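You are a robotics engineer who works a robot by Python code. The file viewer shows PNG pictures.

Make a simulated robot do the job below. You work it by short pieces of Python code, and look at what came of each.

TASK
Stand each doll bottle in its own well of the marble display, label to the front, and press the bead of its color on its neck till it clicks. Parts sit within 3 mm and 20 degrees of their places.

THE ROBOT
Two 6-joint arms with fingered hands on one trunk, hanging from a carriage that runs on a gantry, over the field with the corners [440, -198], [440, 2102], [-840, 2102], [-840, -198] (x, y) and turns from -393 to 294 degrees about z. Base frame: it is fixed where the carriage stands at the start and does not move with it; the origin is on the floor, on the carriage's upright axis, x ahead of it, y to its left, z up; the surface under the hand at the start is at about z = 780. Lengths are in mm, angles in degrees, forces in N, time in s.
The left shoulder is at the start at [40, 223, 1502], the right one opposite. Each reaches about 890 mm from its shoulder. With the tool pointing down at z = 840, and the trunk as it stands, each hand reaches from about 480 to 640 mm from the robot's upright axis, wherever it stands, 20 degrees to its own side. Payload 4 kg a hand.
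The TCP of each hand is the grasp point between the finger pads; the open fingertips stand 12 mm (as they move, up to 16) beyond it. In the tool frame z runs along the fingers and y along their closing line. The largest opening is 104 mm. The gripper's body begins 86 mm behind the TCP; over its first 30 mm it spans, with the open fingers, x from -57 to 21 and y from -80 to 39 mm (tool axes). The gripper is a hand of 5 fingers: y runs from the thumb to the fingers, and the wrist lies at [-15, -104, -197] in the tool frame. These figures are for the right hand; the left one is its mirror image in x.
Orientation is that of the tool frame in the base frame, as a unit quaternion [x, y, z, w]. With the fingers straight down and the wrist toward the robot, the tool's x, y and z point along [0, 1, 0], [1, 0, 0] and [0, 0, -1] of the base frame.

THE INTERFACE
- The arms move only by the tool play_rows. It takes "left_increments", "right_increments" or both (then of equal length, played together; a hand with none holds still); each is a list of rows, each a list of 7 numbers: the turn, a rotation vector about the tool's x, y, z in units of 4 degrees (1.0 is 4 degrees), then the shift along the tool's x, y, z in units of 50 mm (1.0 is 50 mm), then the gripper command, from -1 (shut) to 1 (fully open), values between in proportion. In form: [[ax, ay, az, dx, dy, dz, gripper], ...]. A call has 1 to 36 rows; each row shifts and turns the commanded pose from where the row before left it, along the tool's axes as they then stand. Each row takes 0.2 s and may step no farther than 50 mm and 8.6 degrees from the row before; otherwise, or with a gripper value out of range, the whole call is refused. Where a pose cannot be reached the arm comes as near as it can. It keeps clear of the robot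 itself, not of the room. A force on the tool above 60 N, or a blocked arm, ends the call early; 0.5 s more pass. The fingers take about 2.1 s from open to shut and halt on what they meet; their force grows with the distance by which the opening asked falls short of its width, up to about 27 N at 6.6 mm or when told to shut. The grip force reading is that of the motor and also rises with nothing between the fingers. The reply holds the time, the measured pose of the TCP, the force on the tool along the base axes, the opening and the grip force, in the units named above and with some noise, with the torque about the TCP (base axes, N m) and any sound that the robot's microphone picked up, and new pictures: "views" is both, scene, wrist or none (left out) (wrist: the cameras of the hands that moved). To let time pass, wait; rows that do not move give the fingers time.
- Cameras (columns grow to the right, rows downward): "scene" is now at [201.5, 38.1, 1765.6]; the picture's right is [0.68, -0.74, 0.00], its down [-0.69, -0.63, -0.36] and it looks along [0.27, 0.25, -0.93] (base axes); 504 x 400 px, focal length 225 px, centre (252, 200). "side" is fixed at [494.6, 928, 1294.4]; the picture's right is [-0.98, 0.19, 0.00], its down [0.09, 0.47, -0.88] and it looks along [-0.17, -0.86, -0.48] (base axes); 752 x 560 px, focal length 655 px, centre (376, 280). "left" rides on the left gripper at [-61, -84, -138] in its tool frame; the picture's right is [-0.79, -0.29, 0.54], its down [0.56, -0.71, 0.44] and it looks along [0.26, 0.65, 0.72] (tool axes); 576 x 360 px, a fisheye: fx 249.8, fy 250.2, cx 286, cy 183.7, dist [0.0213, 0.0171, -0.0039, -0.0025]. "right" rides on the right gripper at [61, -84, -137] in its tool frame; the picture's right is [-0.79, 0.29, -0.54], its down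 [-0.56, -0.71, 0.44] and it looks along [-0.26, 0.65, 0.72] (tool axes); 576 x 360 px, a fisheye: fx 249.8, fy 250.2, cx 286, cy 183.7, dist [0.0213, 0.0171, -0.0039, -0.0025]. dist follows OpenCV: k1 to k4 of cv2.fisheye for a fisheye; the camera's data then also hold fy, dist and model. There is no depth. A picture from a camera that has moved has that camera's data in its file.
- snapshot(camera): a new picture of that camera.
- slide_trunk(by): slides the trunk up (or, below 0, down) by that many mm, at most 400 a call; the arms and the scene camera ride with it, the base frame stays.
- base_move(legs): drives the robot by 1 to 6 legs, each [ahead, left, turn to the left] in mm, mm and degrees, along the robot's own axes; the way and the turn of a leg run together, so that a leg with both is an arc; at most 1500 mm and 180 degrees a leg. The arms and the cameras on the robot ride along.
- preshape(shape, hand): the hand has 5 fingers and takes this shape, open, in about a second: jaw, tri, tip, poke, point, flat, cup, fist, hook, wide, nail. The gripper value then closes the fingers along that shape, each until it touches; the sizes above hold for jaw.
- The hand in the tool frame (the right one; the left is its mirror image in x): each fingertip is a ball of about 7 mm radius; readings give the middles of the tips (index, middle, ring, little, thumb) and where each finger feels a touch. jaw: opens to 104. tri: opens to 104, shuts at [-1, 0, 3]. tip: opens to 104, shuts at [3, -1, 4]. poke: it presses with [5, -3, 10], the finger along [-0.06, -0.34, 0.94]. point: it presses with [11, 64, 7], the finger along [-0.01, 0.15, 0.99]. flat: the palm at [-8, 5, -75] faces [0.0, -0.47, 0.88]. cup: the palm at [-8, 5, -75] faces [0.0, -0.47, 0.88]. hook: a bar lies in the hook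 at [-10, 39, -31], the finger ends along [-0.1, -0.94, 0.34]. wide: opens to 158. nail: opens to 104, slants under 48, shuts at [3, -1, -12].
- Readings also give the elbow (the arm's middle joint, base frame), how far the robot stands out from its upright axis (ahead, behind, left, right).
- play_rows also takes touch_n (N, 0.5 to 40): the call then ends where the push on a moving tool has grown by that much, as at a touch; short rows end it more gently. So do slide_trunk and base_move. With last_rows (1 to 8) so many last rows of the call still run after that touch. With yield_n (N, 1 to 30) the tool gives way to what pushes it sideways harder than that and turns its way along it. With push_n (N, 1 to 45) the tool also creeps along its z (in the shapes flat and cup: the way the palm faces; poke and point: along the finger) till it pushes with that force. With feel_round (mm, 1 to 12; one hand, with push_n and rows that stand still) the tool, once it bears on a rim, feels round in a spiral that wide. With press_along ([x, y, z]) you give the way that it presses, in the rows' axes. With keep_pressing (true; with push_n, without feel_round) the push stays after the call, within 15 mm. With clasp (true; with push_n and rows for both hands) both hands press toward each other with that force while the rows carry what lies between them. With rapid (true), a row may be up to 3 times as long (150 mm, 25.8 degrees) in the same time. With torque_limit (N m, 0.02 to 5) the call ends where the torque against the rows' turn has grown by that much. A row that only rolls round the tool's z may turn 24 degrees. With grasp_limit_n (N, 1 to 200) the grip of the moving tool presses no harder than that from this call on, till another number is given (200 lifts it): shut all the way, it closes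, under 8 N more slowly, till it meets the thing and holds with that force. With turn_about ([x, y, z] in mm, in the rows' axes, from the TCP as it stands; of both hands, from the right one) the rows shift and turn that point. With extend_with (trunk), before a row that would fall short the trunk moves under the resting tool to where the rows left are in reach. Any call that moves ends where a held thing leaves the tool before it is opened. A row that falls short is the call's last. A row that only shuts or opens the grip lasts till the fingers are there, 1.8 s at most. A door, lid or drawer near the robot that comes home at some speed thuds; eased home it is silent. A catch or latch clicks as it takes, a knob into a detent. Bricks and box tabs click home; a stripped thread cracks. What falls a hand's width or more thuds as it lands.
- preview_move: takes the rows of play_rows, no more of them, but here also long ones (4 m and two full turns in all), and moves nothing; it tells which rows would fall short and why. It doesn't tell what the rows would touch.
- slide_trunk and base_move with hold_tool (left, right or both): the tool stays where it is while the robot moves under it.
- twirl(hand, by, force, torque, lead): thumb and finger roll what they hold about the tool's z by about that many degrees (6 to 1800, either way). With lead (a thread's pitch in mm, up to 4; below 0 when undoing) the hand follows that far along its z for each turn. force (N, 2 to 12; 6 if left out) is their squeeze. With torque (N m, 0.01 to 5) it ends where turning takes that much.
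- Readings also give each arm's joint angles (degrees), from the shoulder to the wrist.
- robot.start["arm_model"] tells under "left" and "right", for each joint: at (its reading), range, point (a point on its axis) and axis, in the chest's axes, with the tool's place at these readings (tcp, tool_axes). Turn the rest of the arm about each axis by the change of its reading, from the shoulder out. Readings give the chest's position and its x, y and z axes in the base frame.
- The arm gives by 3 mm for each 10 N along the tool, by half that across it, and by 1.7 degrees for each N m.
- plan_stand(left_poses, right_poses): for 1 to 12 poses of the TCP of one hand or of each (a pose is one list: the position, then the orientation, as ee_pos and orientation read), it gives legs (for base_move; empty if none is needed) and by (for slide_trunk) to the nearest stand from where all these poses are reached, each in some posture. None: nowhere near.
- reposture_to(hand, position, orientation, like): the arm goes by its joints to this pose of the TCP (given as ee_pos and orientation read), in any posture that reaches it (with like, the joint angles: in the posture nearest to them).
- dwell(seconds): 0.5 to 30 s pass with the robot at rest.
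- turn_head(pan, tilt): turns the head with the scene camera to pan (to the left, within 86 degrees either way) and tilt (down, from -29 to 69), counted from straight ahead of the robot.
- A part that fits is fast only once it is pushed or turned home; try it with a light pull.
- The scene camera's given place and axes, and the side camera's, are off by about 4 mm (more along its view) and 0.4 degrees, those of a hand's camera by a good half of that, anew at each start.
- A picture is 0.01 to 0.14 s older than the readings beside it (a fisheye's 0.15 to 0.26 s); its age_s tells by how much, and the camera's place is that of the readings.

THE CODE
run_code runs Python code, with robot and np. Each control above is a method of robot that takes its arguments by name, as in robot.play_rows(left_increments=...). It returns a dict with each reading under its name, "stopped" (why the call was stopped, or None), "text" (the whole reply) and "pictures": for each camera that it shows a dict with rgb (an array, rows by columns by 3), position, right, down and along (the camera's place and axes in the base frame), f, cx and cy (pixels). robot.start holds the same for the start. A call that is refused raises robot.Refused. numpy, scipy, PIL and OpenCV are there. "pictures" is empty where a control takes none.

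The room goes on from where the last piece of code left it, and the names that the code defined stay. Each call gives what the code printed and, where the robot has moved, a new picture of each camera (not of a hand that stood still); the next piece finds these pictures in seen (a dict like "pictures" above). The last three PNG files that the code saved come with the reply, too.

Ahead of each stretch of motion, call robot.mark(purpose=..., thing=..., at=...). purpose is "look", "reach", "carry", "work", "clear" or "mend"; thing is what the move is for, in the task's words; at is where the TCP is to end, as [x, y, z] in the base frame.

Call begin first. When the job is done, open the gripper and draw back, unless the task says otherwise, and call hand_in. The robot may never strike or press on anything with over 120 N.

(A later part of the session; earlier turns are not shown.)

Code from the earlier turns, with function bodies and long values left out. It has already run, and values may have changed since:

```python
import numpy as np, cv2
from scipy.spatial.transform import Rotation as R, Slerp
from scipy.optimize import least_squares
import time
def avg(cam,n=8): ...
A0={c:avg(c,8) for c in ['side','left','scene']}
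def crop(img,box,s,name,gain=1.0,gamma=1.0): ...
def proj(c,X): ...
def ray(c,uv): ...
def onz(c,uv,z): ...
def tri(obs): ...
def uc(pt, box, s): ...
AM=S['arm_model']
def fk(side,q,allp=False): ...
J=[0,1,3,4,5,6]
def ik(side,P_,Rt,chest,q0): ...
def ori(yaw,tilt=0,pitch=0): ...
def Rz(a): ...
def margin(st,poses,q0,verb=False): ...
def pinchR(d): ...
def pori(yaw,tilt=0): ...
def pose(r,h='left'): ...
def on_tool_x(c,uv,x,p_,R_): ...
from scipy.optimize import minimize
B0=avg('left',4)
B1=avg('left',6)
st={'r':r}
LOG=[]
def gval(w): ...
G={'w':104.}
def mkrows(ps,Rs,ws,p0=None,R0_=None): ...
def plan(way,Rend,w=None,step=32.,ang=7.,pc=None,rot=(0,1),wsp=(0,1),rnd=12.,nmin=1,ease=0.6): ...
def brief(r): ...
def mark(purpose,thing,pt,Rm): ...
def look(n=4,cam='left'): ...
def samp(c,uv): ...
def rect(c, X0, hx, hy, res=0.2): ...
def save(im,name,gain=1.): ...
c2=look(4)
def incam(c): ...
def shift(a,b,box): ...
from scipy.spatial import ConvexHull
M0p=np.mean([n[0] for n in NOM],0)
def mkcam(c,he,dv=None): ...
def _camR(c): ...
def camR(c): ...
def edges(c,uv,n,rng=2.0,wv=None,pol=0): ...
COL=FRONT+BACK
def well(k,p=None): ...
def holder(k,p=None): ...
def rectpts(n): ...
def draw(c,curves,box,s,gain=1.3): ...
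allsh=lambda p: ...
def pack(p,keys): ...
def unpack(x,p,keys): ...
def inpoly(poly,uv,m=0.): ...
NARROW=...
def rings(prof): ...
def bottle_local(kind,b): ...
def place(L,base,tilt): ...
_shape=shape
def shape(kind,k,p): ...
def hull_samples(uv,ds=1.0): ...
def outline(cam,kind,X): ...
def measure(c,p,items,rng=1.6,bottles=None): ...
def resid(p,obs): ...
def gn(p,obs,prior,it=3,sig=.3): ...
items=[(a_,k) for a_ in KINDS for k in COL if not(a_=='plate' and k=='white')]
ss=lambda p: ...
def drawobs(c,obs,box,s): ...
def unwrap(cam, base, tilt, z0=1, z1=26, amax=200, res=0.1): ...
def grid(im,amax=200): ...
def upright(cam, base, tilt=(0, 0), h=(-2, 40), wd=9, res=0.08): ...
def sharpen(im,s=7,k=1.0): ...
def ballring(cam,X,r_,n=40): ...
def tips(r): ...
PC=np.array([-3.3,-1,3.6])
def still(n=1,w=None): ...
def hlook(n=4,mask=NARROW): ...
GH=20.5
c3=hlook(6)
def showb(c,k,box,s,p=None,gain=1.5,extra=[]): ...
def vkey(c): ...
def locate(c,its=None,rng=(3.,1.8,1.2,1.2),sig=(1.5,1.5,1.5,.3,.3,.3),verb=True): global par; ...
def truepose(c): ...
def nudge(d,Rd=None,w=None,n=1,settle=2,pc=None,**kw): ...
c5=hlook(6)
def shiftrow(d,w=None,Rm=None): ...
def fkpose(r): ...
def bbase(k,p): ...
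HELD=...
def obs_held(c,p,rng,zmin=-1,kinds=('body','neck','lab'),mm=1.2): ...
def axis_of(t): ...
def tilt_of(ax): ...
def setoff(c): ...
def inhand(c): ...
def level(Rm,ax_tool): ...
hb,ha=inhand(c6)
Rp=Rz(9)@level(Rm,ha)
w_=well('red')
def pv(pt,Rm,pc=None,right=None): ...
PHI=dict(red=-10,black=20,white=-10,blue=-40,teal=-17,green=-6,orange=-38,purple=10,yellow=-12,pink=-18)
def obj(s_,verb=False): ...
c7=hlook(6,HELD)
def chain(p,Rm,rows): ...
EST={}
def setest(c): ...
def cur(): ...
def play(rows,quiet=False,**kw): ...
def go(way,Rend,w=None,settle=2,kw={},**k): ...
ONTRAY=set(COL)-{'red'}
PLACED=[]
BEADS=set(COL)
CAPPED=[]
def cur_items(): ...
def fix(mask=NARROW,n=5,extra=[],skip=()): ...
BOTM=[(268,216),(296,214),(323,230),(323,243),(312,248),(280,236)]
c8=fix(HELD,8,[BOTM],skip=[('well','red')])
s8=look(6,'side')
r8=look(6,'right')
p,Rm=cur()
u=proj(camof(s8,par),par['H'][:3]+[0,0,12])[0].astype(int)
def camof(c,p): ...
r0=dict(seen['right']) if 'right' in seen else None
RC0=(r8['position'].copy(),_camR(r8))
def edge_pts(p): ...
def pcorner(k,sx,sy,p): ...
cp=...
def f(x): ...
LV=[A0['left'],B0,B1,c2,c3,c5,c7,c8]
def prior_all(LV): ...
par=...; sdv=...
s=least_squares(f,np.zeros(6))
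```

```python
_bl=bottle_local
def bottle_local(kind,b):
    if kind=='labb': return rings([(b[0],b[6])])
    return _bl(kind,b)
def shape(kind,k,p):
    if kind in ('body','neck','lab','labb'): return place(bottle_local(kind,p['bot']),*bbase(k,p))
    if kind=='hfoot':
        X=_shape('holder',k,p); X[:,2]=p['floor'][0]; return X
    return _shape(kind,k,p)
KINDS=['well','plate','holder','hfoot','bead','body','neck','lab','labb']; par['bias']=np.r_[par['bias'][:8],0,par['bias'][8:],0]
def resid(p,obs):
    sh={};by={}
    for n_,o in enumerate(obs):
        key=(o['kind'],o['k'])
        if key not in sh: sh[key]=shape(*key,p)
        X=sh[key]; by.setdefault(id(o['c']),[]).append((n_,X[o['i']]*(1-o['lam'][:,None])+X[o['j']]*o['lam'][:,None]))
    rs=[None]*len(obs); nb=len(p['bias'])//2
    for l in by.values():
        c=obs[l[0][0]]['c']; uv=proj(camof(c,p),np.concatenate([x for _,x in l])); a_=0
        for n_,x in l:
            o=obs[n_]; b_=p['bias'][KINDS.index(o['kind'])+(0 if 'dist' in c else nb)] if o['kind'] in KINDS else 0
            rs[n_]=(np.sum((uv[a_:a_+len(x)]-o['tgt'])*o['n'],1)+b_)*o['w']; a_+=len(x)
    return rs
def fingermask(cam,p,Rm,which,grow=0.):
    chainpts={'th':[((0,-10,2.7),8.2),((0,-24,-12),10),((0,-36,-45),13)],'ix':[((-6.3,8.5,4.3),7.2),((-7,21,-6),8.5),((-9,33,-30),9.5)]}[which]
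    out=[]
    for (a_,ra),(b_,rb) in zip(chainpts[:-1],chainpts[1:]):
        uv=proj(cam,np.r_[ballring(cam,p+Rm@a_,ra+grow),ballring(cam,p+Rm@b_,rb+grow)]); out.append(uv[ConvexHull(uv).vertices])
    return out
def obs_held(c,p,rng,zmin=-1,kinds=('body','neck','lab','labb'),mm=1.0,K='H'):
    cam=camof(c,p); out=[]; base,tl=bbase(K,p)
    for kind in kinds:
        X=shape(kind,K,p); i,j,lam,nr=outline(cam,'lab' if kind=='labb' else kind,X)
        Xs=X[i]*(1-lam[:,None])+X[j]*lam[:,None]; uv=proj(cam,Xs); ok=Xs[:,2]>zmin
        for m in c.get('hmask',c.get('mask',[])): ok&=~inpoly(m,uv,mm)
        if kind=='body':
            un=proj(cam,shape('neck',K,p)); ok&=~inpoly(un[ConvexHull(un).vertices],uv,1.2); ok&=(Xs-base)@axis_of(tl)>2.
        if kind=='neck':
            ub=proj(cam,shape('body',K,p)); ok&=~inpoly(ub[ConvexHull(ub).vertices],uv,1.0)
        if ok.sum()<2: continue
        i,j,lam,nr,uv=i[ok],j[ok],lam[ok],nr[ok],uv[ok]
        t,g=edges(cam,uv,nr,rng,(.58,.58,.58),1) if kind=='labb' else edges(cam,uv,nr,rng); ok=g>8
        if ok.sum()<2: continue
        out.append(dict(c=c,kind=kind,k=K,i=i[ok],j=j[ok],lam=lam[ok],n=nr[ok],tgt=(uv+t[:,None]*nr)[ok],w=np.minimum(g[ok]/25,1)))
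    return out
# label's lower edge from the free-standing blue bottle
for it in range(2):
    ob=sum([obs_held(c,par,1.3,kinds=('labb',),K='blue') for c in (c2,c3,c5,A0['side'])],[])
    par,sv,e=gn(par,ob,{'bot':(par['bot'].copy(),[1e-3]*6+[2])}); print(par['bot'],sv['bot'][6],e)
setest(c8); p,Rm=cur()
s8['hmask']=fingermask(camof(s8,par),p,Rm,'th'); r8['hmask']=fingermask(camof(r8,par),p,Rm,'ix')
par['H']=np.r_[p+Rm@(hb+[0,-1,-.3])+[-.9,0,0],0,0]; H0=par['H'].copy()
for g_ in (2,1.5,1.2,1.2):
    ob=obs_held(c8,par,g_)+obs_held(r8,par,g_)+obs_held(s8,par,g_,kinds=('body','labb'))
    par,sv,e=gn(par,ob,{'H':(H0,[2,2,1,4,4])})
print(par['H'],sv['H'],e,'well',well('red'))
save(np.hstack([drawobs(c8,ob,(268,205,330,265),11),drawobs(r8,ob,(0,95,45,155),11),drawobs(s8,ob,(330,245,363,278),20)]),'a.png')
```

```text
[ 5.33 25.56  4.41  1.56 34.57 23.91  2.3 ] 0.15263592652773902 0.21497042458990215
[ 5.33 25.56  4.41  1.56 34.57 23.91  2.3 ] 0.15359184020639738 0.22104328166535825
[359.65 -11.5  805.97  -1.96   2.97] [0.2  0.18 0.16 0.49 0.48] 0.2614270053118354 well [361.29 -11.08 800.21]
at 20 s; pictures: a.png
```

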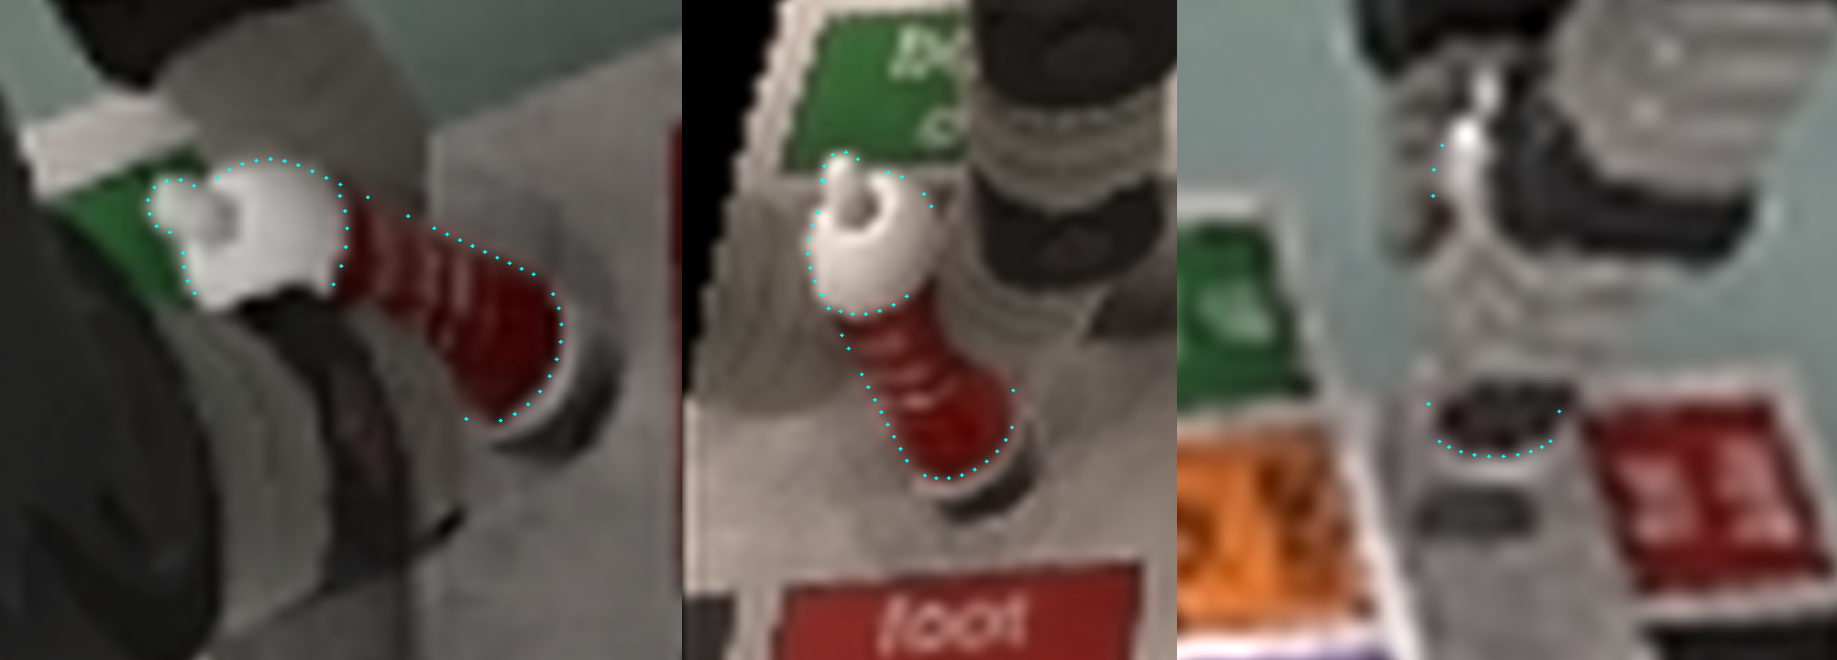

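```python
def unwrap(cam,base,tilt,z0=8,z1=25,amax=110,res=.05,ares=.4,masks=()):
    th=np.radians(np.arange(-amax,amax+.1,ares)); zs=np.arange(z1,z0,-res); rb=par['bot'][0]
    T,Z=np.meshgrid(th,zs); L=np.stack([-rb*np.cos(T),-rb*np.sin(T),Z],-1).reshape(-1,3)
    X=place(L,base,tilt); nrm=place(L*[1,1,0],np.zeros(3),tilt)/rb
    v=cam['position']-X; vh=v*[1,1,0]; vis=np.sum(nrm*vh,1)/np.linalg.norm(vh,axis=1)
    im=samp(cam,proj(cam,X)); ok=vis>.3
    return im.reshape(*T.shape,3),vis.reshape(T.shape)
def labview(cams,base,tilt,amax=110,ares=.4):
    out=[]
    for cam in cams:
        im,vis=unwrap(cam,base,tilt,amax=amax,ares=ares); ok=vis>.3
        core=(vis>.6); core[:30]=False
        g=im.mean(2); lo,hi=np.percentile(g[core],[2,99.5]); o=np.clip((g-lo)/(hi-lo),0,1)*230+10; o[~ok]=128
        o=np.ascontiguousarray(np.repeat(o[...,None],3,2).astype(np.uint8))
        for a_ in range(-90,91,15):
            x=int((a_+amax)/ares); cv2.line(o,(x,0),(x,30 if a_==0 else 18 if a_%45==0 else 9),(255,0,0),2); cv2.line(o,(x,o.shape[0]-(30 if a_==0 else 18 if a_%45==0 else 9)),(x,o.shape[0]),(255,0,0),2)
        out.append(o)
    return out
o=labview([camof(c8,par),camof(r8,par)],*bbase('H',par))
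o2=labview([camof(c3,par),camof(c5,par)],*bbase('red',par)); o3=labview([camof(c3,par),camof(c5,par)],*bbase('green',par))
save(np.hstack([np.vstack(o),np.vstack(o2),np.vstack(o3)]),'a.png')
```

```text
at 20 s; pictures: a.png
```

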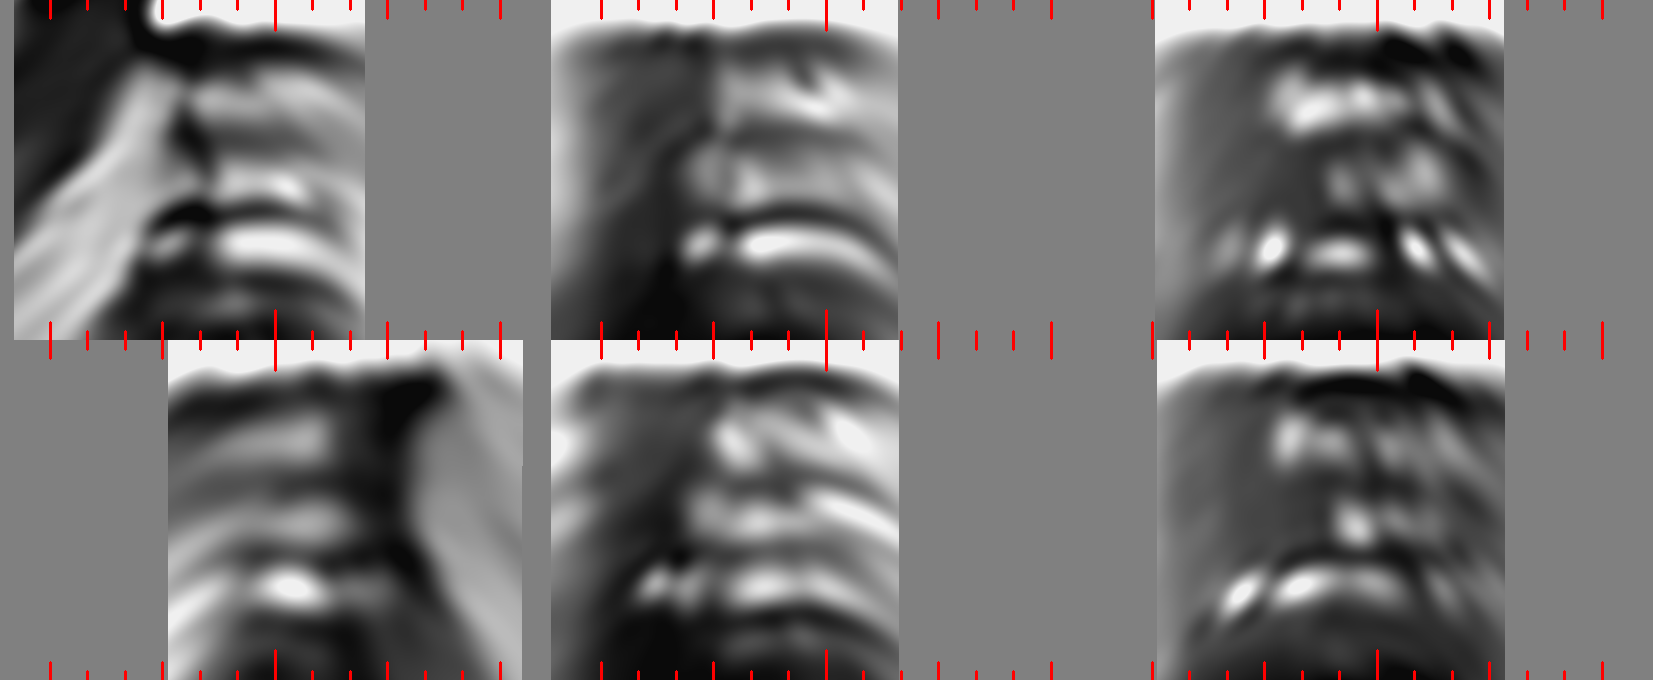

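```python
hb,ha=inhand(c8); print(hb,ha,hb+20*ha); p,Rm=cur()
Rp=Rz(5)@level(Rm,ha); w_=well('red')
r=go([w_+[0,0,1.5]],Rp,pc=hb,ang=3,settle=3)
def held_fit(c,rc=None,sc=None,hb_=None,ha_=None,sig=(1.,1.,.6,2.5,2.5),zmin=-1,rngs=(1.8,1.3,1.1,1.1)):
    global par
    p,Rm=truepose(c); par['H']=np.r_[p+Rm@hb_,tilt_of(Rm@ha_)]; H0=par['H'].copy()
    if rc is not None: rc['hmask']=fingermask(camof(rc,par),p,Rm,'ix')+fingermask(camof(rc,par),p,Rm,'th',-2.5)[:0]
    for g_ in rngs:
        ob=obs_held(c,par,g_,zmin)+(obs_held(rc,par,g_,zmin) if rc is not None else [])
        par,sv,e=gn(par,ob,{'H':(H0,sig)})
    print('held',par['H'],'moved in hand',par['H']-H0,'sd',sv['H'],round(e,2))
    return ob
def panel(c,ob,X,half,s,extra=[],gain=1.5):
    cam=camof(c,par); u=np.round(proj(cam,X)[0]).astype(int); box=np.array([u[0]-half,u[1]-half,u[0]+half,u[1]+half]); cur_=list(extra)
    for o in ob:
        if o['c'] is c:
            Xs=shape(o['kind'],o['k'],par); cur_.append(Xs[o['i']]*(1-o['lam'][:,None])+Xs[o['j']]*o['lam'][:,None])
    return draw(cam,cur_,box,s,gain)
c9=fix(HELD,6,[BOTM],skip=[('well','red')]); r9=look(6,'right')
ob=held_fit(c9,r9,hb_=hb,ha_=ha); print('foot - well',par['H'][:3]-w_)
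save(np.hstack([panel(c,ob,par['H'][:3]+[0,0,15],30,11,[shape('well','red',par)]) for c in (c9,r9)]),'a.png')
```

```text
[-6.69 -2.93 22.81] [ 0.16  0.09 -0.98] [-3.5  -1.07  3.15]
t 20.9 pinch [361.2  -10.21 821.74] F [0.2, 0.4, 0.4] w 6.6 gf 7.7 idx [-6.2  9.5  4.2] th [-0.9 -9.7  2.6] stop None ['left_mean force: [0.06, 0.18, 0.2]', 'left_touch: [[-5.0, 4.4, 3.8], -, -, -, [-1.7, -5.0, 2.8]]', "left joints allow a turn about the tool's z of: [70.0, -90.0]"]
   rows 6 reading-est [-0.39  0.86  0.44]
fix: true-est [-0.15  0.54 -0.  ] [-0.06 -0.07  0.04] true-reading [ 0.24 -0.32 -0.44] n 8
held [361.49 -10.63 801.45  -0.2    0.07] moved in hand [ 0.31 -0.07 -0.25 -0.13  0.01] sd [0.24 0.2  0.2  0.51 0.51] 0.21
foot - well [0.2  0.45 1.24]
at 21 s; pictures: scene, left, side, a.png
```

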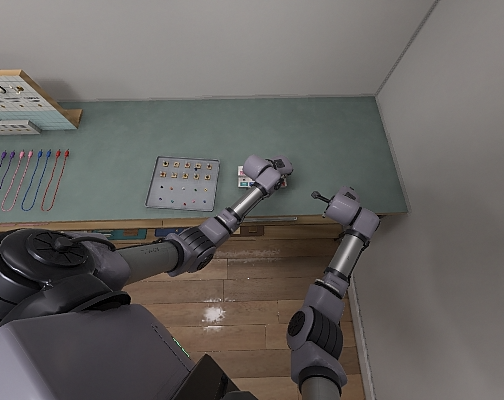

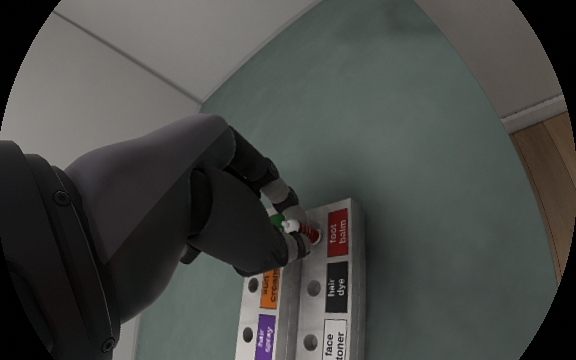

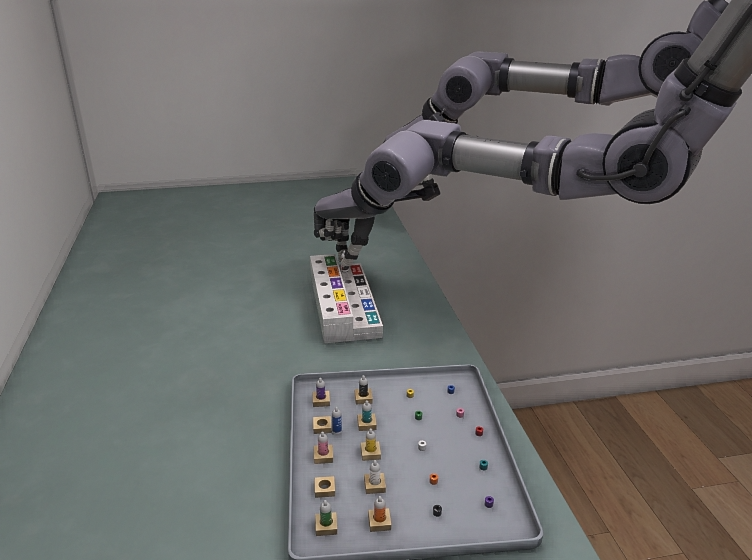

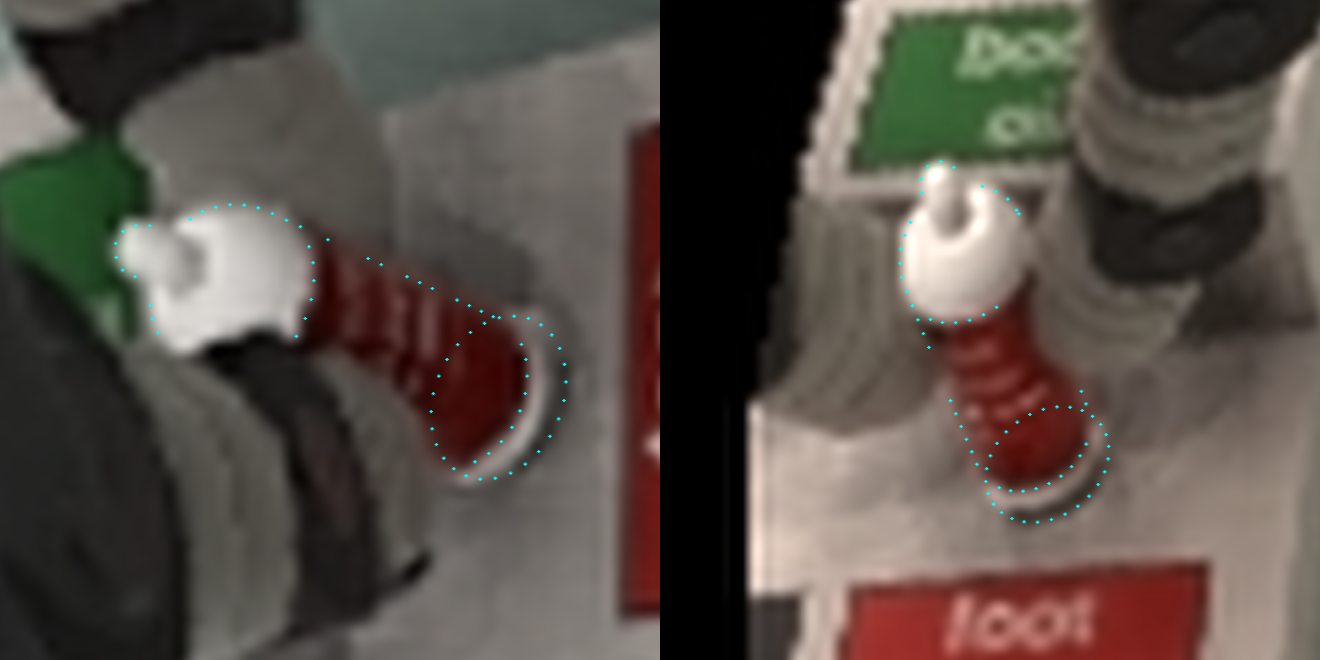

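```python
hb,ha=inhand(c9)
mark("carry","red doll bottle",w_+[0,0,12.5],Rp)
rows=[shiftrow((-.2,-.4,-.7))]+[shiftrow((0,0,-1.8))]*6
r=play(rows,touch_n=2.5); print(r['text'][:400]); print([l for l in r['text'].split('\n')][-4:])
c10=fix(HELD,6,[BOTM],skip=[('well','red')]); r10=look(6,'right')
ob=held_fit(c10,r10,hb_=hb,ha_=ha,zmin=801.5); print('foot - well',par['H'][:3]-w_)
save(np.hstack([panel(c,ob,par['H'][:3]+[0,0,15],30,11,[shape('well','red',par)]) for c in (c10,r10)]),'a.png')
```

```text
t 23.1 pinch [361.5  -10.91 812.04] F [-0.4, 1.1, 1.5] w 4.4 gf 8.2 idx [-6.2  9.9  3.8] th [-0.9 -9.7  2.6] stop stopped in row 7 (left hand): the force on the tool changed by as much as was asked; the commanded pose now lies on the row's line, as far along as the tool got ['left_touch: [[-5.2, 4.5, 4.1], -, -, -, [-2.0, -6.1, 4.6]]', "left joints allow a turn about the tool's z of: [70.0, -100.0]", "stopped in row 7 (left hand): the force on the tool changed by as much as was asked; the commanded pose now lies on the row's line, as far along as the tool got"]
clock: 23.1
left_ee_pos: [364.2, -10.4, 816.2]
left_orientation: [0.974, 0.207, 0.089, 0.029]
left_contact_force: [-0.4, 1.1, 1.5]
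left_torque: [0.0, 0.02, -0.03]
left_grip_width: 4.4
left_grasp_force: 8.2
left_shape: tip
left_fingertips: [[-6.2, 9.9, 3.8], [10.0, -2.5, -58.2], [27.0, -4.7, -64.3], [42.7, -7.1, -72.2], [-0.9, -9.7, 2.6]]
left_touch: [[-5.2, 4.5, 4.1], -, -, -, [-2.0, -6.1, 4.6]]
l
['chest position: [-231.3, 236.2, 1384.4]', 'chest axes: [[0.7192, -0.6948, 0.0], [0.6948, 0.7192, 0.0], [0.0, 0.0, 1.0]]', 'head pan, tilt: [42.6, 68.8]', "stopped in row 7 (left hand): the force on the tool changed by as much as was asked; the commanded pose now lies on the row's line, as far along as the tool got"]
fix: true-est [-0.06 -0.02 -0.4 ] [-0.06  0.02  0.04] true-reading [ 0.24  0.18 -0.2 ] n 9
held [362.   -11.06 792.02   0.22   0.27] moved in hand [ 0.2  -0.24  0.04  0.45  0.22] sd [0.5  0.36 0.24 1.12 0.8 ] 0.25
foot - well [ 0.71  0.02 -8.18]
at 23 s; pictures: scene, left, side, a.png
```

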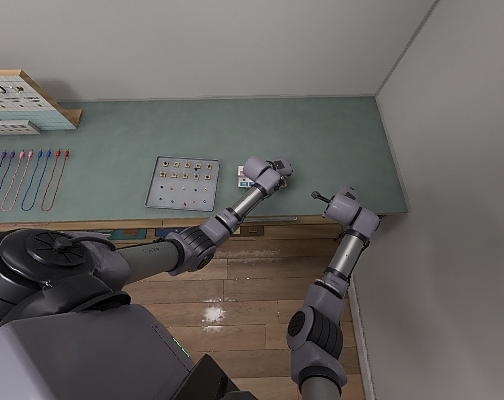

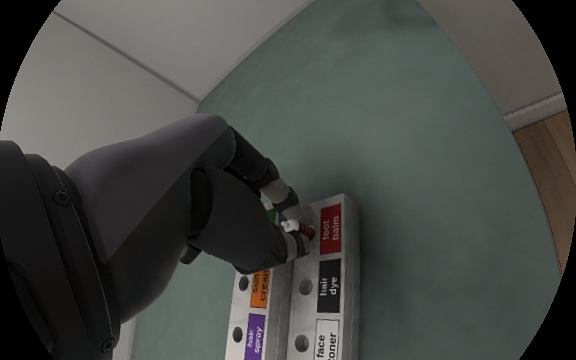

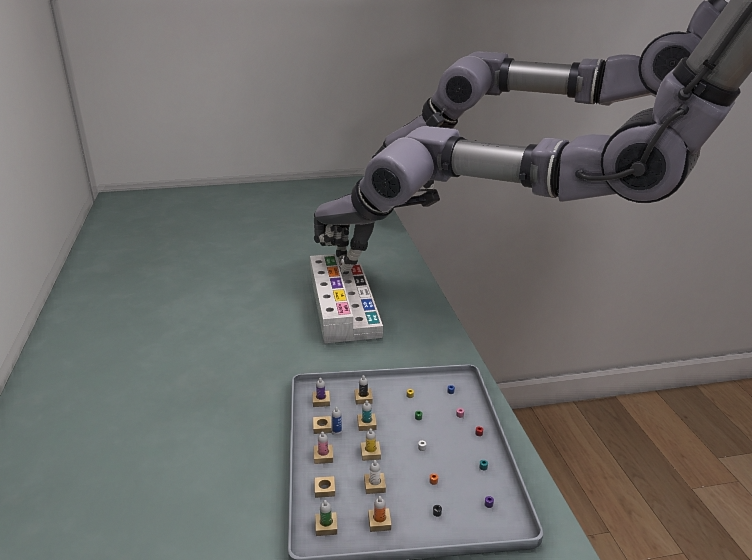

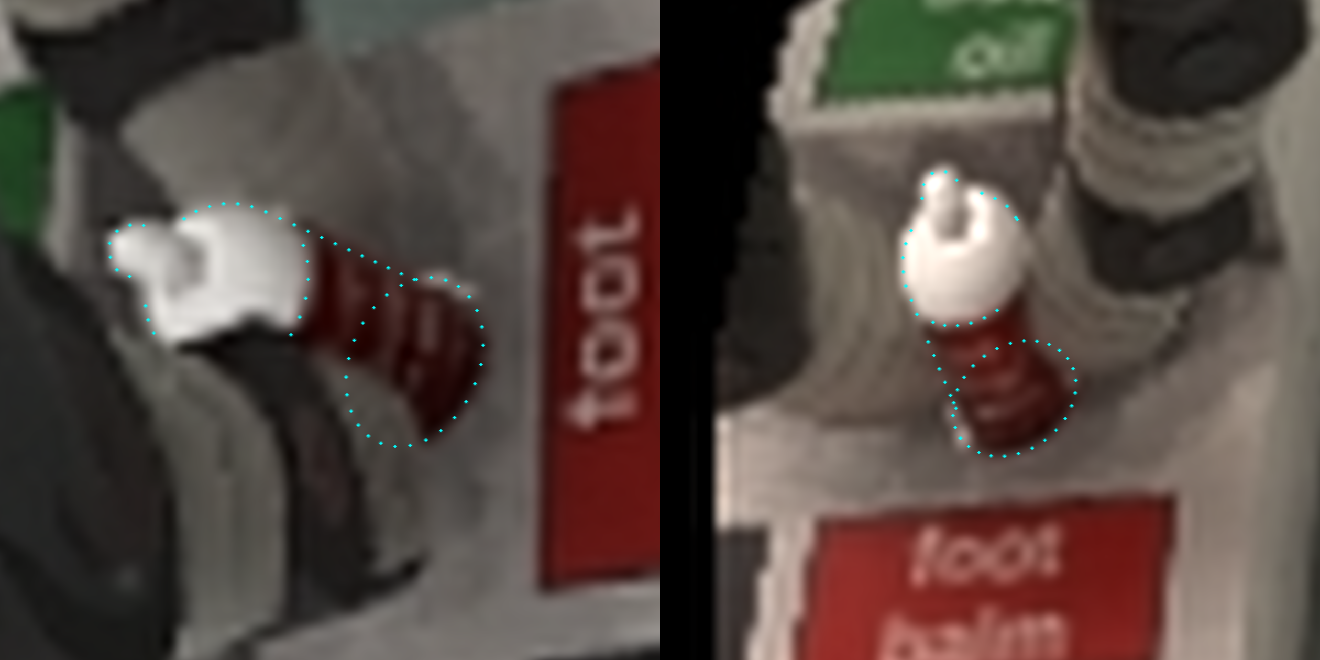

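```python
par['depth']=np.array([8.])
prR,RrR=pose(st['r'],'right'); RMp=RrR.T@(camof(r10,par)['position']-prR); RMR=camof(r10,par)['R']@RrR
print(RMp)
KP=[((0,0,4),12),((10,35,-35),14),((-45,30,-45),16),((-15,20,-90),35),((0,-35,-45),15),((61,-84,-137),30),((-15,-60,-140),45),((-15,-104,-197),60)]
LK=[]
for k in COL:
    for dz in (12,60):
        for y in (-75,-95):
            Rm=pori(y,10); p=well(k)+[0,0,dz]-Rm@PC
            LK+=[np.r_[p+Rm@(np.array(a_)*[-1,1,1]),r_] for a_,r_ in KP]
LK=np.array(LK); lc=pori(-82,10)@(M0p-PC)
Ca=np.array(st['r']['chest axes']).T; chp=np.array(st['r']['chest position']); qR=st['r']['right_joint angles']
def rcost(x,verb=False):
    p=prR+x[:3]; Rm=R.from_rotvec(x[3:],degrees=True).as_matrix()@RrR
    cam=dict(r10); cam={k:cam[k] for k in('f','cx','cy','fy','dist','model')}; cam['position']=p+Rm@RMp; cam['R']=RMR@Rm.T
    cost=0;info=[]
    for k in COL:
        X=well(k)+[0,0,15]; v=cam['position']-X; d=np.linalg.norm(v); an=np.arccos(v@lc/d/np.linalg.norm(lc)); az=np.degrees(np.arctan2(-v[1],-v[0])); u=proj(cam,[X-[20,0,15],X+[0,0,20]])
        e=(d/250)/np.sin(an); cost+=e**2/10+max(az-42,0)**2/600
        for uu in u: cost+=(max(np.hypot(uu[0]-286,uu[1]-184)-255,0)**2+max(25-uu[1],0)**2+max(uu[1]-335,0)**2+max(uu[0]-225,0)**2)/100
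        info.append((k,round(d),round(np.degrees(an)),round(az),round(np.degrees(np.arcsin(v[2]/d))),u[1].round()))
    cl=min(((np.linalg.norm(LK[:,:3]-(p+Rm@a_),axis=1)-LK[:,3]-r_).min() for a_,r_ in KP)); zc=min((p+Rm@a_)[2]-r_ for a_,r_ in KP)
    q,e=ik('right',Ca.T@(p-chp),Ca.T@Rm,np.zeros(3),qR); rg=np.array(AM['right']['range'])[J].copy(); rg[1,0]=-12; m=min((q[J]-rg[:,0]).min(),(rg[:,1]-q[J]).min())
    cost+=max(55-cl,0)**2/50+max(825-zc,0)**2/50+e**2+max(3-m,0)**2/5+np.sum(x[:3]**2)/2e5+np.sum(x[3:]**2)/2e4
    if verb:
        print('cam',cam['position'],'tcp',p,'clear',cl,zc,'q',q.round(),e,cost)
        for i in info: print('  ',i)
    return cost
rcost(np.array([30,25,0,0,0,35.]),True)
```

```text
[  59.64  -80.58 -136.94]
cam [ 180.65  -94.9  1009.34] tcp [ 251.2 -166.5  872.6] clear 85.3432566596766 856.6000080057481 q [  59.  -19.    0.    2.  153.   28. -172.] 62.91119523280202 4035.617612524755
   ('red', 278, 37, 25, 44, array([146.,  78.]))
   ('black', 292, 44, 34, 42, array([116.,  61.]))
   ('white', 310, 50, 41, 39, array([89., 47.]))
   ('blue', 332, 56, 47, 36, array([65., 34.]))
   ('teal', 356, 61, 52, 33, array([43., 23.]))
   ('green', 295, 37, 20, 36, array([172.,  44.]))
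   ('orange', 308, 44, 28, 34, array([144.,  29.]))
   ('purple', 325, 50, 35, 32, array([117.,  15.]))
   ('yellow', 346, 55, 41, 30, array([93.,  4.]))
   ('pink', 369, 60, 46, 28, array([71., -6.]))
at 23 s; pictures: none, as the robot has not moved
```

```python
import inspect
def rcost(x,verb=False):
    p=prR+x[:3]; Rm=R.from_rotvec(x[3:],degrees=True).as_matrix()@RrR
    return rc2(p,Rm,None,verb)
def rc2(p,Rm,q,verb=False):
    cam={k:r10[k] for k in('f','cx','cy','fy','dist','model')}; cam['position']=p+Rm@RMp; cam['R']=RMR@Rm.T
    cost=0;info=[]
    for k in COL:
        X=well(k)+[0,0,15]; v=cam['position']-X; d=np.linalg.norm(v); an=np.arccos(v@lc/d/np.linalg.norm(lc)); az=np.degrees(np.arctan2(-v[1],-v[0])); u=proj(cam,[X-[20,0,15],X+[0,0,20]])
        e=(d/250)/np.sin(an); cost+=e**2/10+max(az-42,0)**2/600
        for uu in u: cost+=(max(np.hypot(uu[0]-286,uu[1]-184)-265,0)**2+max(15-uu[1],0)**2+max(uu[1]-345,0)**2+max(uu[0]-225,0)**2)/100
        info.append((k,round(d),round(np.degrees(an)),round(az),round(np.degrees(np.arcsin(v[2]/d))),u[1].round()))
    cl=min(((np.linalg.norm(LK[:,:3]-(p+Rm@a_),axis=1)-LK[:,3]-r_).min() for a_,r_ in KP)); zc=min((p+Rm@a_)[2]-r_ for a_,r_ in KP)
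    cost+=max(55-cl,0)**2/50+max(825-zc,0)**2/50+np.sum((p-prR)**2)/2e5+np.sum(R.from_matrix(Rm@RrR.T).as_rotvec(degrees=True)**2)/2e4
    if verb:
        print('cam',cam['position'],'tcp',p,'clear',cl,zc,'q',q,cost,'turn',R.from_matrix(Rm@RrR.T).as_rotvec(degrees=True))
        for i in info: print('  ',i)
    return cost
def qpose(x):
    q=np.zeros(7); q[J]=x; p,Rm=fk('right',q); return chp+Ca@p,Ca@Rm
bd=[(-60,160),(-17,100),(20,140),(-160,162),(15,110),(-170,170)]
best=[]
for x0 in (np.array(qR)[J],np.array(qR)[J]+[10,0,-10,-20,-20,20],np.array(qR)[J]+[10,0,0,-50,0,50]):
    o=minimize(lambda x:rc2(*qpose(x),x),x0,bounds=bd,method='L-BFGS-B'); best.append((o.fun,o.x)); rc2(*qpose(o.x),o.x,True)
```

```text
cam [ 168.9  -164.01 1203.62] tcp [ 142.38 -157.76 1036.11] clear 178.13982494365217 1020.7214759696292 q [  27.6   -17.     95.86  162.    110.   -120.63] 8.94099611593466 turn [ 33.47  -2.65 -56.14]
   ('red', 460, 41, 38, 58, array([103., 269.]))
   ('black', 474, 45, 45, 55, array([ 98., 290.]))
   ('white', 491, 49, 50, 52, array([ 94., 310.]))
   ('blue', 510, 53, 54, 50, array([ 91., 329.]))
   ('teal', 531, 56, 57, 47, array([ 89., 346.]))
   ('green', 462, 39, 33, 53, array([ 76., 259.]))
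   ('orange', 477, 44, 39, 51, array([ 71., 281.]))
   ('purple', 493, 48, 44, 48, array([ 68., 302.]))
   ('yellow', 512, 51, 48, 46, array([ 65., 321.]))
   ('pink', 533, 55, 52, 44, array([ 64., 339.]))
cam [   9.85 -352.44  952.62] tcp [-111.95 -389.95  840.54] clear 388.77123465197866 824.6009651286503 q [  46.63   12.12   27.83  162.     83.17 -170.  ] 7.928300674722869 turn [ 16.16  45.87 -23.85]
   ('red', 509, 66, 44, 16, array([129., 123.]))
   ('black', 535, 69, 47, 15, array([130., 133.]))
   ('white', 563, 71, 50, 14, array([130., 142.]))
   ('blue', 592, 74, 52, 13, array([128., 150.]))
   ('teal', 622, 76, 54, 13, array([126., 157.]))
   ('green', 534, 66, 41, 13, array([226., 156.]))
   ('orange', 559, 69, 44, 12, array([227., 161.]))
   ('purple', 586, 71, 47, 12, array([225., 164.]))
   ('yellow', 614, 73, 49, 11, array([222., 167.]))
   ('pink', 643, 75, 51, 11, array([217., 169.]))
cam [-463.53  358.4  1608.05] tcp [-631.41  381.92 1600.08] clear 788.3122424054512 1499.6211649380355 q [160.   -17.   140.   162.    22.32 170.  ] 1580.0513882785358 turn [76.68 94.86 19.6 ]
   ('red', 1202, 5, -24, 41, array([162., 285.]))
   ('black', 1192, 5, -22, 42, array([173., 284.]))
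   ('white', 1182, 7, -20, 42, array([185., 281.]))
   ('blue', 1174, 8, -17, 43, array([198., 275.]))
   ('teal', 1166, 10, -15, 43, array([211., 268.]))
   ('green', 1219, 7, -23, 39, array([ 76., 359.]))
   ('orange', 1208, 7, -21, 40, array([ 90., 361.]))
   ('purple', 1199, 8, -19, 40, array([106., 360.]))
   ('yellow', 1191, 10, -16, 40, array([123., 356.]))
   ('pink', 1183, 11, -14, 41, array([141., 350.]))
at 23 s; pictures: none, as the robot has not moved
```

```python
rng_=np.random.default_rng(0); lo=np.array([b[0] for b in bd]); hi=np.array([b[1] for b in bd])
t=time.time(); cand=[]
for i in range(6000):
    x=np.r_[rng_.uniform(10,70),rng_.uniform(-17,0),rng_.uniform(20,90),rng_.uniform(-162,162),rng_.uniform(-110,110),rng_.uniform(-170,170)]
    p,Rm=qpose(x); C=p+Rm@RMp; v=well('white')-C; d=np.linalg.norm(v)
    if d<420 and (RMR@Rm.T)[2]@v/d>.45 and p[2]>830: cand.append((rc2(p,Rm,x),x))
cand.sort(key=lambda a:a[0]); print(len(cand),time.time()-t)
bd2=list(bd); bd2[4]=(-110,110); out=[]
for c0,x in cand[:6]:
    o=minimize(lambda x:rc2(*qpose(x),x),x,bounds=bd2,method='Nelder-Mead',options=dict(maxfev=500,initial_simplex=np.clip(np.r_[[x],x+np.diag([4,3,5,-8*np.sign(x[3]),8,-8*np.sign(x[5])])],[b[0] for b in bd2],[b[1] for b in bd2])))
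    out.append((o.fun,o.x)); print(o.fun,o.x)
out.sort(key=lambda a:a[0])
for f_,x in out[:3]: rc2(*qpose(x),x,True)
```

```text
183 0.9900128841400146
2.091101846925516 [  25.17  -16.78   41.87   97.87  -28.53 -135.57]
2.0911005363732467 [  28.04  -16.42   39.04   93.89  -29.11 -130.91]
2.153287712136233 [  40.7   -16.96   24.37   77.5   -27.81 -111.24]
2.4540838478038802 [ 27.4  -16.77  20.   -55.72  35.75  14.35]
2.0508850583447384 [  29.78  -14.81   32.2   109.59  -32.65 -147.03]
2.4039739112576655 [ 29.97 -16.99  20.03 -69.21  27.92  31.22]
cam [132.91 -41.3  857.55] tcp [ 285.89 -112.46  839.31] clear 55.25469079576958 824.6690542219977 q [  29.78  -14.81   32.2   109.59  -32.65 -147.03] 2.0508850583447384 turn [-32.1  -38.24  45.93]
   ('red', 234, 46, 8, 10, array([191., 127.]))
   ('black', 243, 52, 17, 10, array([166.,  95.]))
   ('white', 256, 57, 25, 10, array([143.,  66.]))
   ('blue', 275, 63, 32, 9, array([123.,  39.]))
   ('teal', 297, 67, 38, 8, array([106.,  15.]))
   ('green', 273, 50, 6, 5, array([212., 117.]))
   ('orange', 280, 54, 14, 5, array([191.,  90.]))
   ('purple', 292, 59, 21, 4, array([170.,  64.]))
   ('yellow', 309, 63, 28, 4, array([152.,  41.]))
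   ('pink', 328, 67, 34, 4, array([135.,  19.]))
cam [135.59 -47.41 868.78] tcp [ 287.7  -116.82  839.66] clear 54.77526304138905 824.8239051947122 q [  28.04  -16.42   39.04   93.89  -29.11 -130.91] 2.0911005363732467 turn [-29.12 -35.83  46.52]
   ('red', 235, 45, 9, 13, array([189., 123.]))
   ('black', 244, 51, 18, 13, array([164.,  92.]))
   ('white', 259, 57, 26, 12, array([140.,  64.]))
   ('blue', 278, 62, 33, 11, array([120.,  38.]))
   ('teal', 301, 67, 40, 10, array([102.,  15.]))
   ('green', 272, 49, 8, 7, array([212., 112.]))
   ('orange', 280, 53, 15, 7, array([190.,  85.]))
   ('purple', 293, 58, 23, 7, array([169.,  60.]))
   ('yellow', 310, 63, 29, 6, array([150.,  38.]))
   ('pink', 331, 67, 35, 6, array([133.,  17.]))
cam [132.8  -35.62 863.34] tcp [ 283.43 -110.16  839.73] clear 54.72368610183938 824.9960058762215 q [  25.17  -16.78   41.87   97.87  -28.53 -135.57] 2.091101846925516 turn [-31.12 -36.52  44.76]
   ('red', 235, 44, 6, 12, array([192., 127.]))
   ('black', 242, 50, 15, 11, array([166.,  96.]))
   ('white', 255, 56, 24, 11, array([143.,  66.]))
   ('blue', 273, 61, 31, 10, array([122.,  39.]))
   ('teal', 295, 66, 37, 9, array([103.,  15.]))
   ('green', 273, 48, 5, 6, array([213., 115.]))
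   ('orange', 279, 53, 13, 6, array([191.,  88.]))
   ('purple', 291, 57, 20, 6, array([170.,  63.]))
   ('yellow', 306, 62, 27, 5, array([151.,  39.]))
   ('pink', 326, 66, 33, 5, array([134.,  17.]))
at 23 s; pictures: none, as the robot has not moved
```

```python
def rc3(x):
    p,Rm=qpose(x); cam={k:r10[k] for k in('f','cx','cy','fy','dist','model')}; cam['position']=p+Rm@RMp; cam['R']=RMR@Rm.T
    u=proj(cam,[well('teal')+[0,0,35],well('pink')+[0,0,35],well('teal')+[-25,15,0]])
    return rc2(p,Rm,x)+max(885-cam['position'][2],0)**2/200+np.sum(np.maximum(22-u[:,1],0)**2)/100
bd2[1]=(-16,60); x=np.clip(out[1][1],[b[0] for b in bd2],[b[1] for b in bd2])
o=minimize(rc3,x,bounds=bd2,method='Nelder-Mead',options=dict(maxfev=900,initial_simplex=np.r_[[x],x+np.diag([4,3,5,-8,8,8])]))
xR=o.x; rc2(*qpose(xR),xR,True)
for t in np.linspace(0,1,7):
    p,Rm=qpose(np.array(qR)[J]*(1-t)+xR*t); print(round(t,2),p,'lowest',min((p+Rm@a_)[2]-r_ for a_,r_ in KP).round(),'max y',max((p+Rm@a_)[1]+r_ for a_,r_ in KP).round())
# label of the black and white bottles from the views so far
o=[]
for k in ('black','white','teal'):
    o.append(np.vstack(labview([camof(A0['side'],par),camof(c3,par),camof(c5,par),camof(c7,par)],*bbase(k,par),amax=150,ares=.55)))
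save(np.hstack(o),'a.png')
```

```text
cam [145.12 -68.39 884.7 ] tcp [ 297.96 -127.05  839.96] clear 54.84476207874907 824.8999686371981 q [  39.46  -14.87   22.16   96.54  -30.75 -129.78] 2.1004865481342083 turn [-22.72 -34.46  48.76]
   ('red', 234, 45, 15, 17, array([181., 120.]))
   ('black', 247, 52, 24, 16, array([154.,  92.]))
   ('white', 264, 58, 32, 15, array([130.,  66.]))
   ('blue', 286, 63, 38, 14, array([110.,  43.]))
   ('teal', 310, 68, 44, 13, array([92., 23.]))
   ('green', 269, 49, 12, 11, array([208., 108.]))
   ('orange', 280, 54, 20, 10, array([184.,  83.]))
   ('purple', 295, 59, 27, 10, array([162.,  61.]))
   ('yellow', 315, 63, 33, 9, array([142.,  40.]))
   ('pink', 337, 68, 39, 8, array([125.,  22.]))
0.0 [ 221.01 -192.13  873.14] lowest 857.0 max y -60.0
0.17 [ 239.04 -228.38  867.17] lowest 851.0 max y -71.0
0.33 [ 260.09 -247.51  868.05] lowest 852.0 max y -71.0
0.5 [ 282.42 -245.95  869.86] lowest 854.0 max y -72.0
0.67 [ 300.99 -223.03  867.22] lowest 852.0 max y -65.0
0.83 [ 308.62 -181.44  857.11] lowest 842.0 max y -51.0
1.0 [ 297.96 -127.05  839.96] lowest 825.0 max y -38.0
at 23 s; pictures: a.png
```

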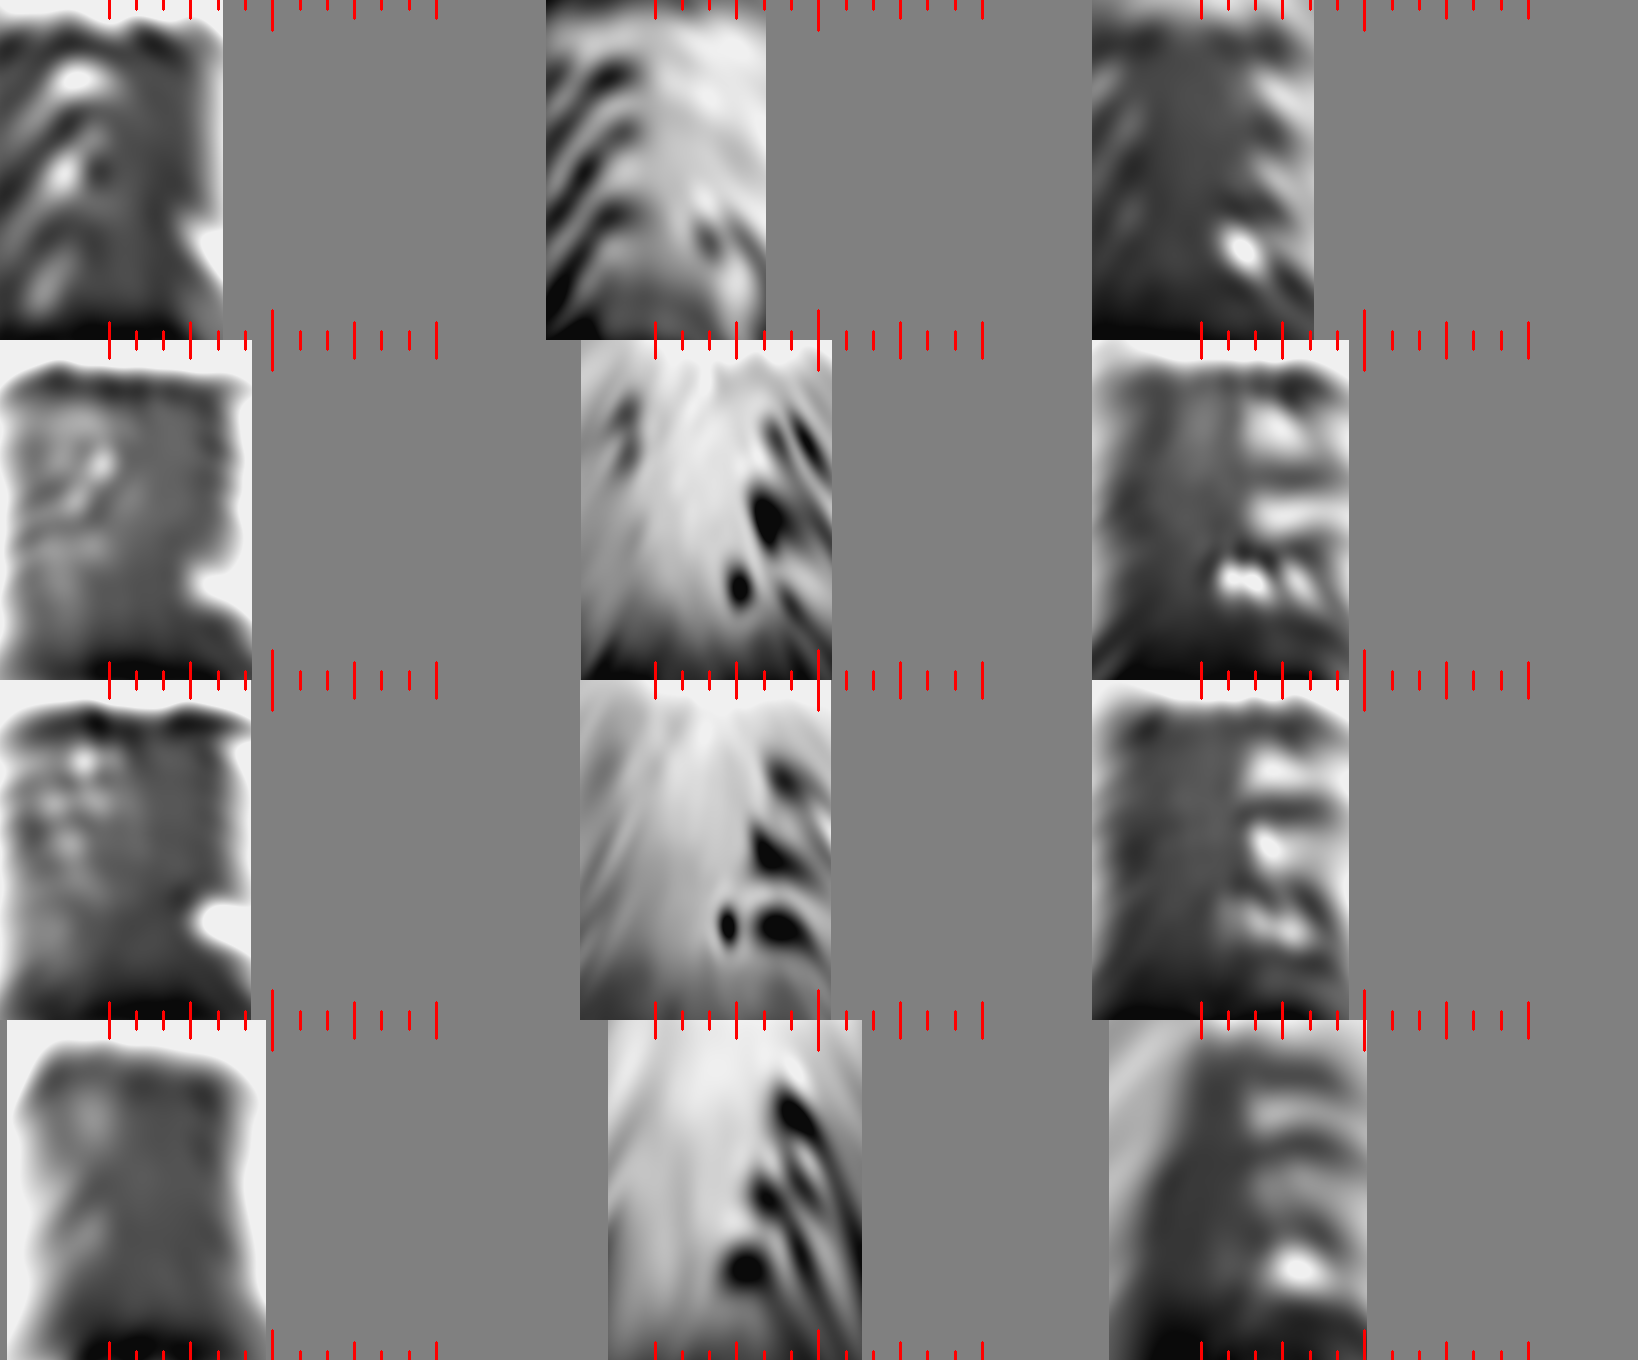

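```python
PC=np.array([-3.4,-.9,3.3])
PHI.update(black=14,white=3,teal=-25)
def placed(k):
    PLACED.append(k); par['w_'+k]=np.r_[well(k)[:2],0,0]
def pickpose(k,ply): return bbase(k,par)[0]+[0,0,GH],pori(ply+PHI[k]+.9,10)
placed('red')
p,Rm=cur(); pc0=p+Rm@PC
mark("clear","red doll bottle",pc0+[0,0,36],Rm)
r=play(still(1,20),right_increments=[[0,0,0,0,0,0,.6]])
k='black'; tgt,Rg=pickpose(k,-86)
mark("reach","black doll bottle",tgt,Rg)
rows=plan([pc0+[0,0,40],tgt+[0,0,45],tgt+[0,0,7]],Rg,w=22,rot=(.12,.85),rnd=14,step=40); rows+=still(2,22)
print(robot.preview_move(left_increments=rows)['text'].split('\n')[0])
r=play(rows,right_increments=[[0,0,0,0,0,0,-.85]]*len(rows))
pR,RR_=qpose(xR); ql=np.zeros(7); ql[J]=xR
robot.mark(purpose="look",thing="wells of the marble display",at=pR.round(1).tolist())
r=robot.reposture_to(hand='right',position=pR.tolist(),orientation=R.from_matrix(RR_).as_quat().tolist(),like=ql.tolist()); st['r']=r
print(r['text'])
```

```text
t 24.6 pinch [361.7  -11.43 812.63] F [0.2, -0.5, 0.7] w 24.1 gf 5.4 idx [-7.2 17.2  3.6] th [  0.2 -20.7   2.3] stop None ['left_mean force: [-0.41, 0.04, 1.27]', 'left_touch: [[-0.4, 21.4, 0.8], -, -, -, [-4.1, -23.3, 12.5]]', "left joints allow a turn about the tool's z of: [70.0, -100.0]", "right joints allow a turn about the tool's z of: [0.0, 0.0]"]
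every row is in reach
t 25.3 pinch [360.4  -10.93 813.53] F [-0.3, -0.5, 1.0] w 18.2 gf 7.2 idx [-5.7  8.5  2. ] th [  0.8 -13.4   1.3] stop stopped in row 2 (left hand): the held thing left the tool; the commanded pose is now the measured one ['left_touch: [[-4.9, 4.5, 3.3], -, -, -, [-0.7, -6.9, 1.5]]', "left joints allow a turn about the tool's z of: [70.0, -100.0]", "right joints allow a turn about the tool's z of: [0.0, 0.0]", 'stopped in row 2 (left hand): the held thing left the tool; the commanded pose is now the measured one']
clock: 28.1
left_ee_pos: [363.4, -10.1, 817.5]
left_orientation: [0.974, 0.207, 0.089, 0.029]
left_contact_force: [-0.1, -0.6, 0.5]
left_torque: [0.0, 0.0, 0.01]
left_grip_width: 19.8
left_grasp_force: 0.0
left_shape: tip
left_fingertips: [[-7.4, 16.1, 4.5], [10.5, -4.0, -47.2], [26.1, -7.5, -55.5], [42.7, -10.1, -61.9], [0.3, -17.2, 2.8]]
left_joint angles: [17.5, -2.0, 0.0, 68.8, 8.7, -44.1, -29.1]
left_elbow: [40.1, 268.1, 1062.0]
right_ee_pos: [297.0, -126.8, 839.9]
right_orientation: [0.624, 0.703, 0.189, 0.286]
right_contact_force: [0.7, 0.1, 0.2]
right_torque: [-0.03, 0.02, -0.05]
right_grip_width: 9.4
right_grasp_force: 0.1
right_shape: jaw
right_fingertips: [[5.1, 10.7, 4.6], [-10.8, 10.8, 3.6], [-28.0, 11.1, -0.5], [-46.4, 12.6, -12.2], [0.2, -11.8, 3.2]]
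right_joint angles: [42.0, -14.4, 0.0, 16.9, 102.1, -31.4, -135.4]
right_elbow: [-120.5, -58.7, 1156.3]
trunk travel left (down, up): [-637.0, 163.0]
robot x, y, heading: [-230.7, 234.8, -44.1]
stands out: [674.0, 94.0, 310.0, 290.0]
chest position: [-230.9, 236.2, 1383.8]
chest axes: [[0.7192, -0.6948, -0.0002], [0.6948, 0.7192, 0.0001], [0.0001, -0.0002, 1.0]]
head pan, tilt: [42.6, 68.8]
at 28 s; pictures: scene, right, left, side
```

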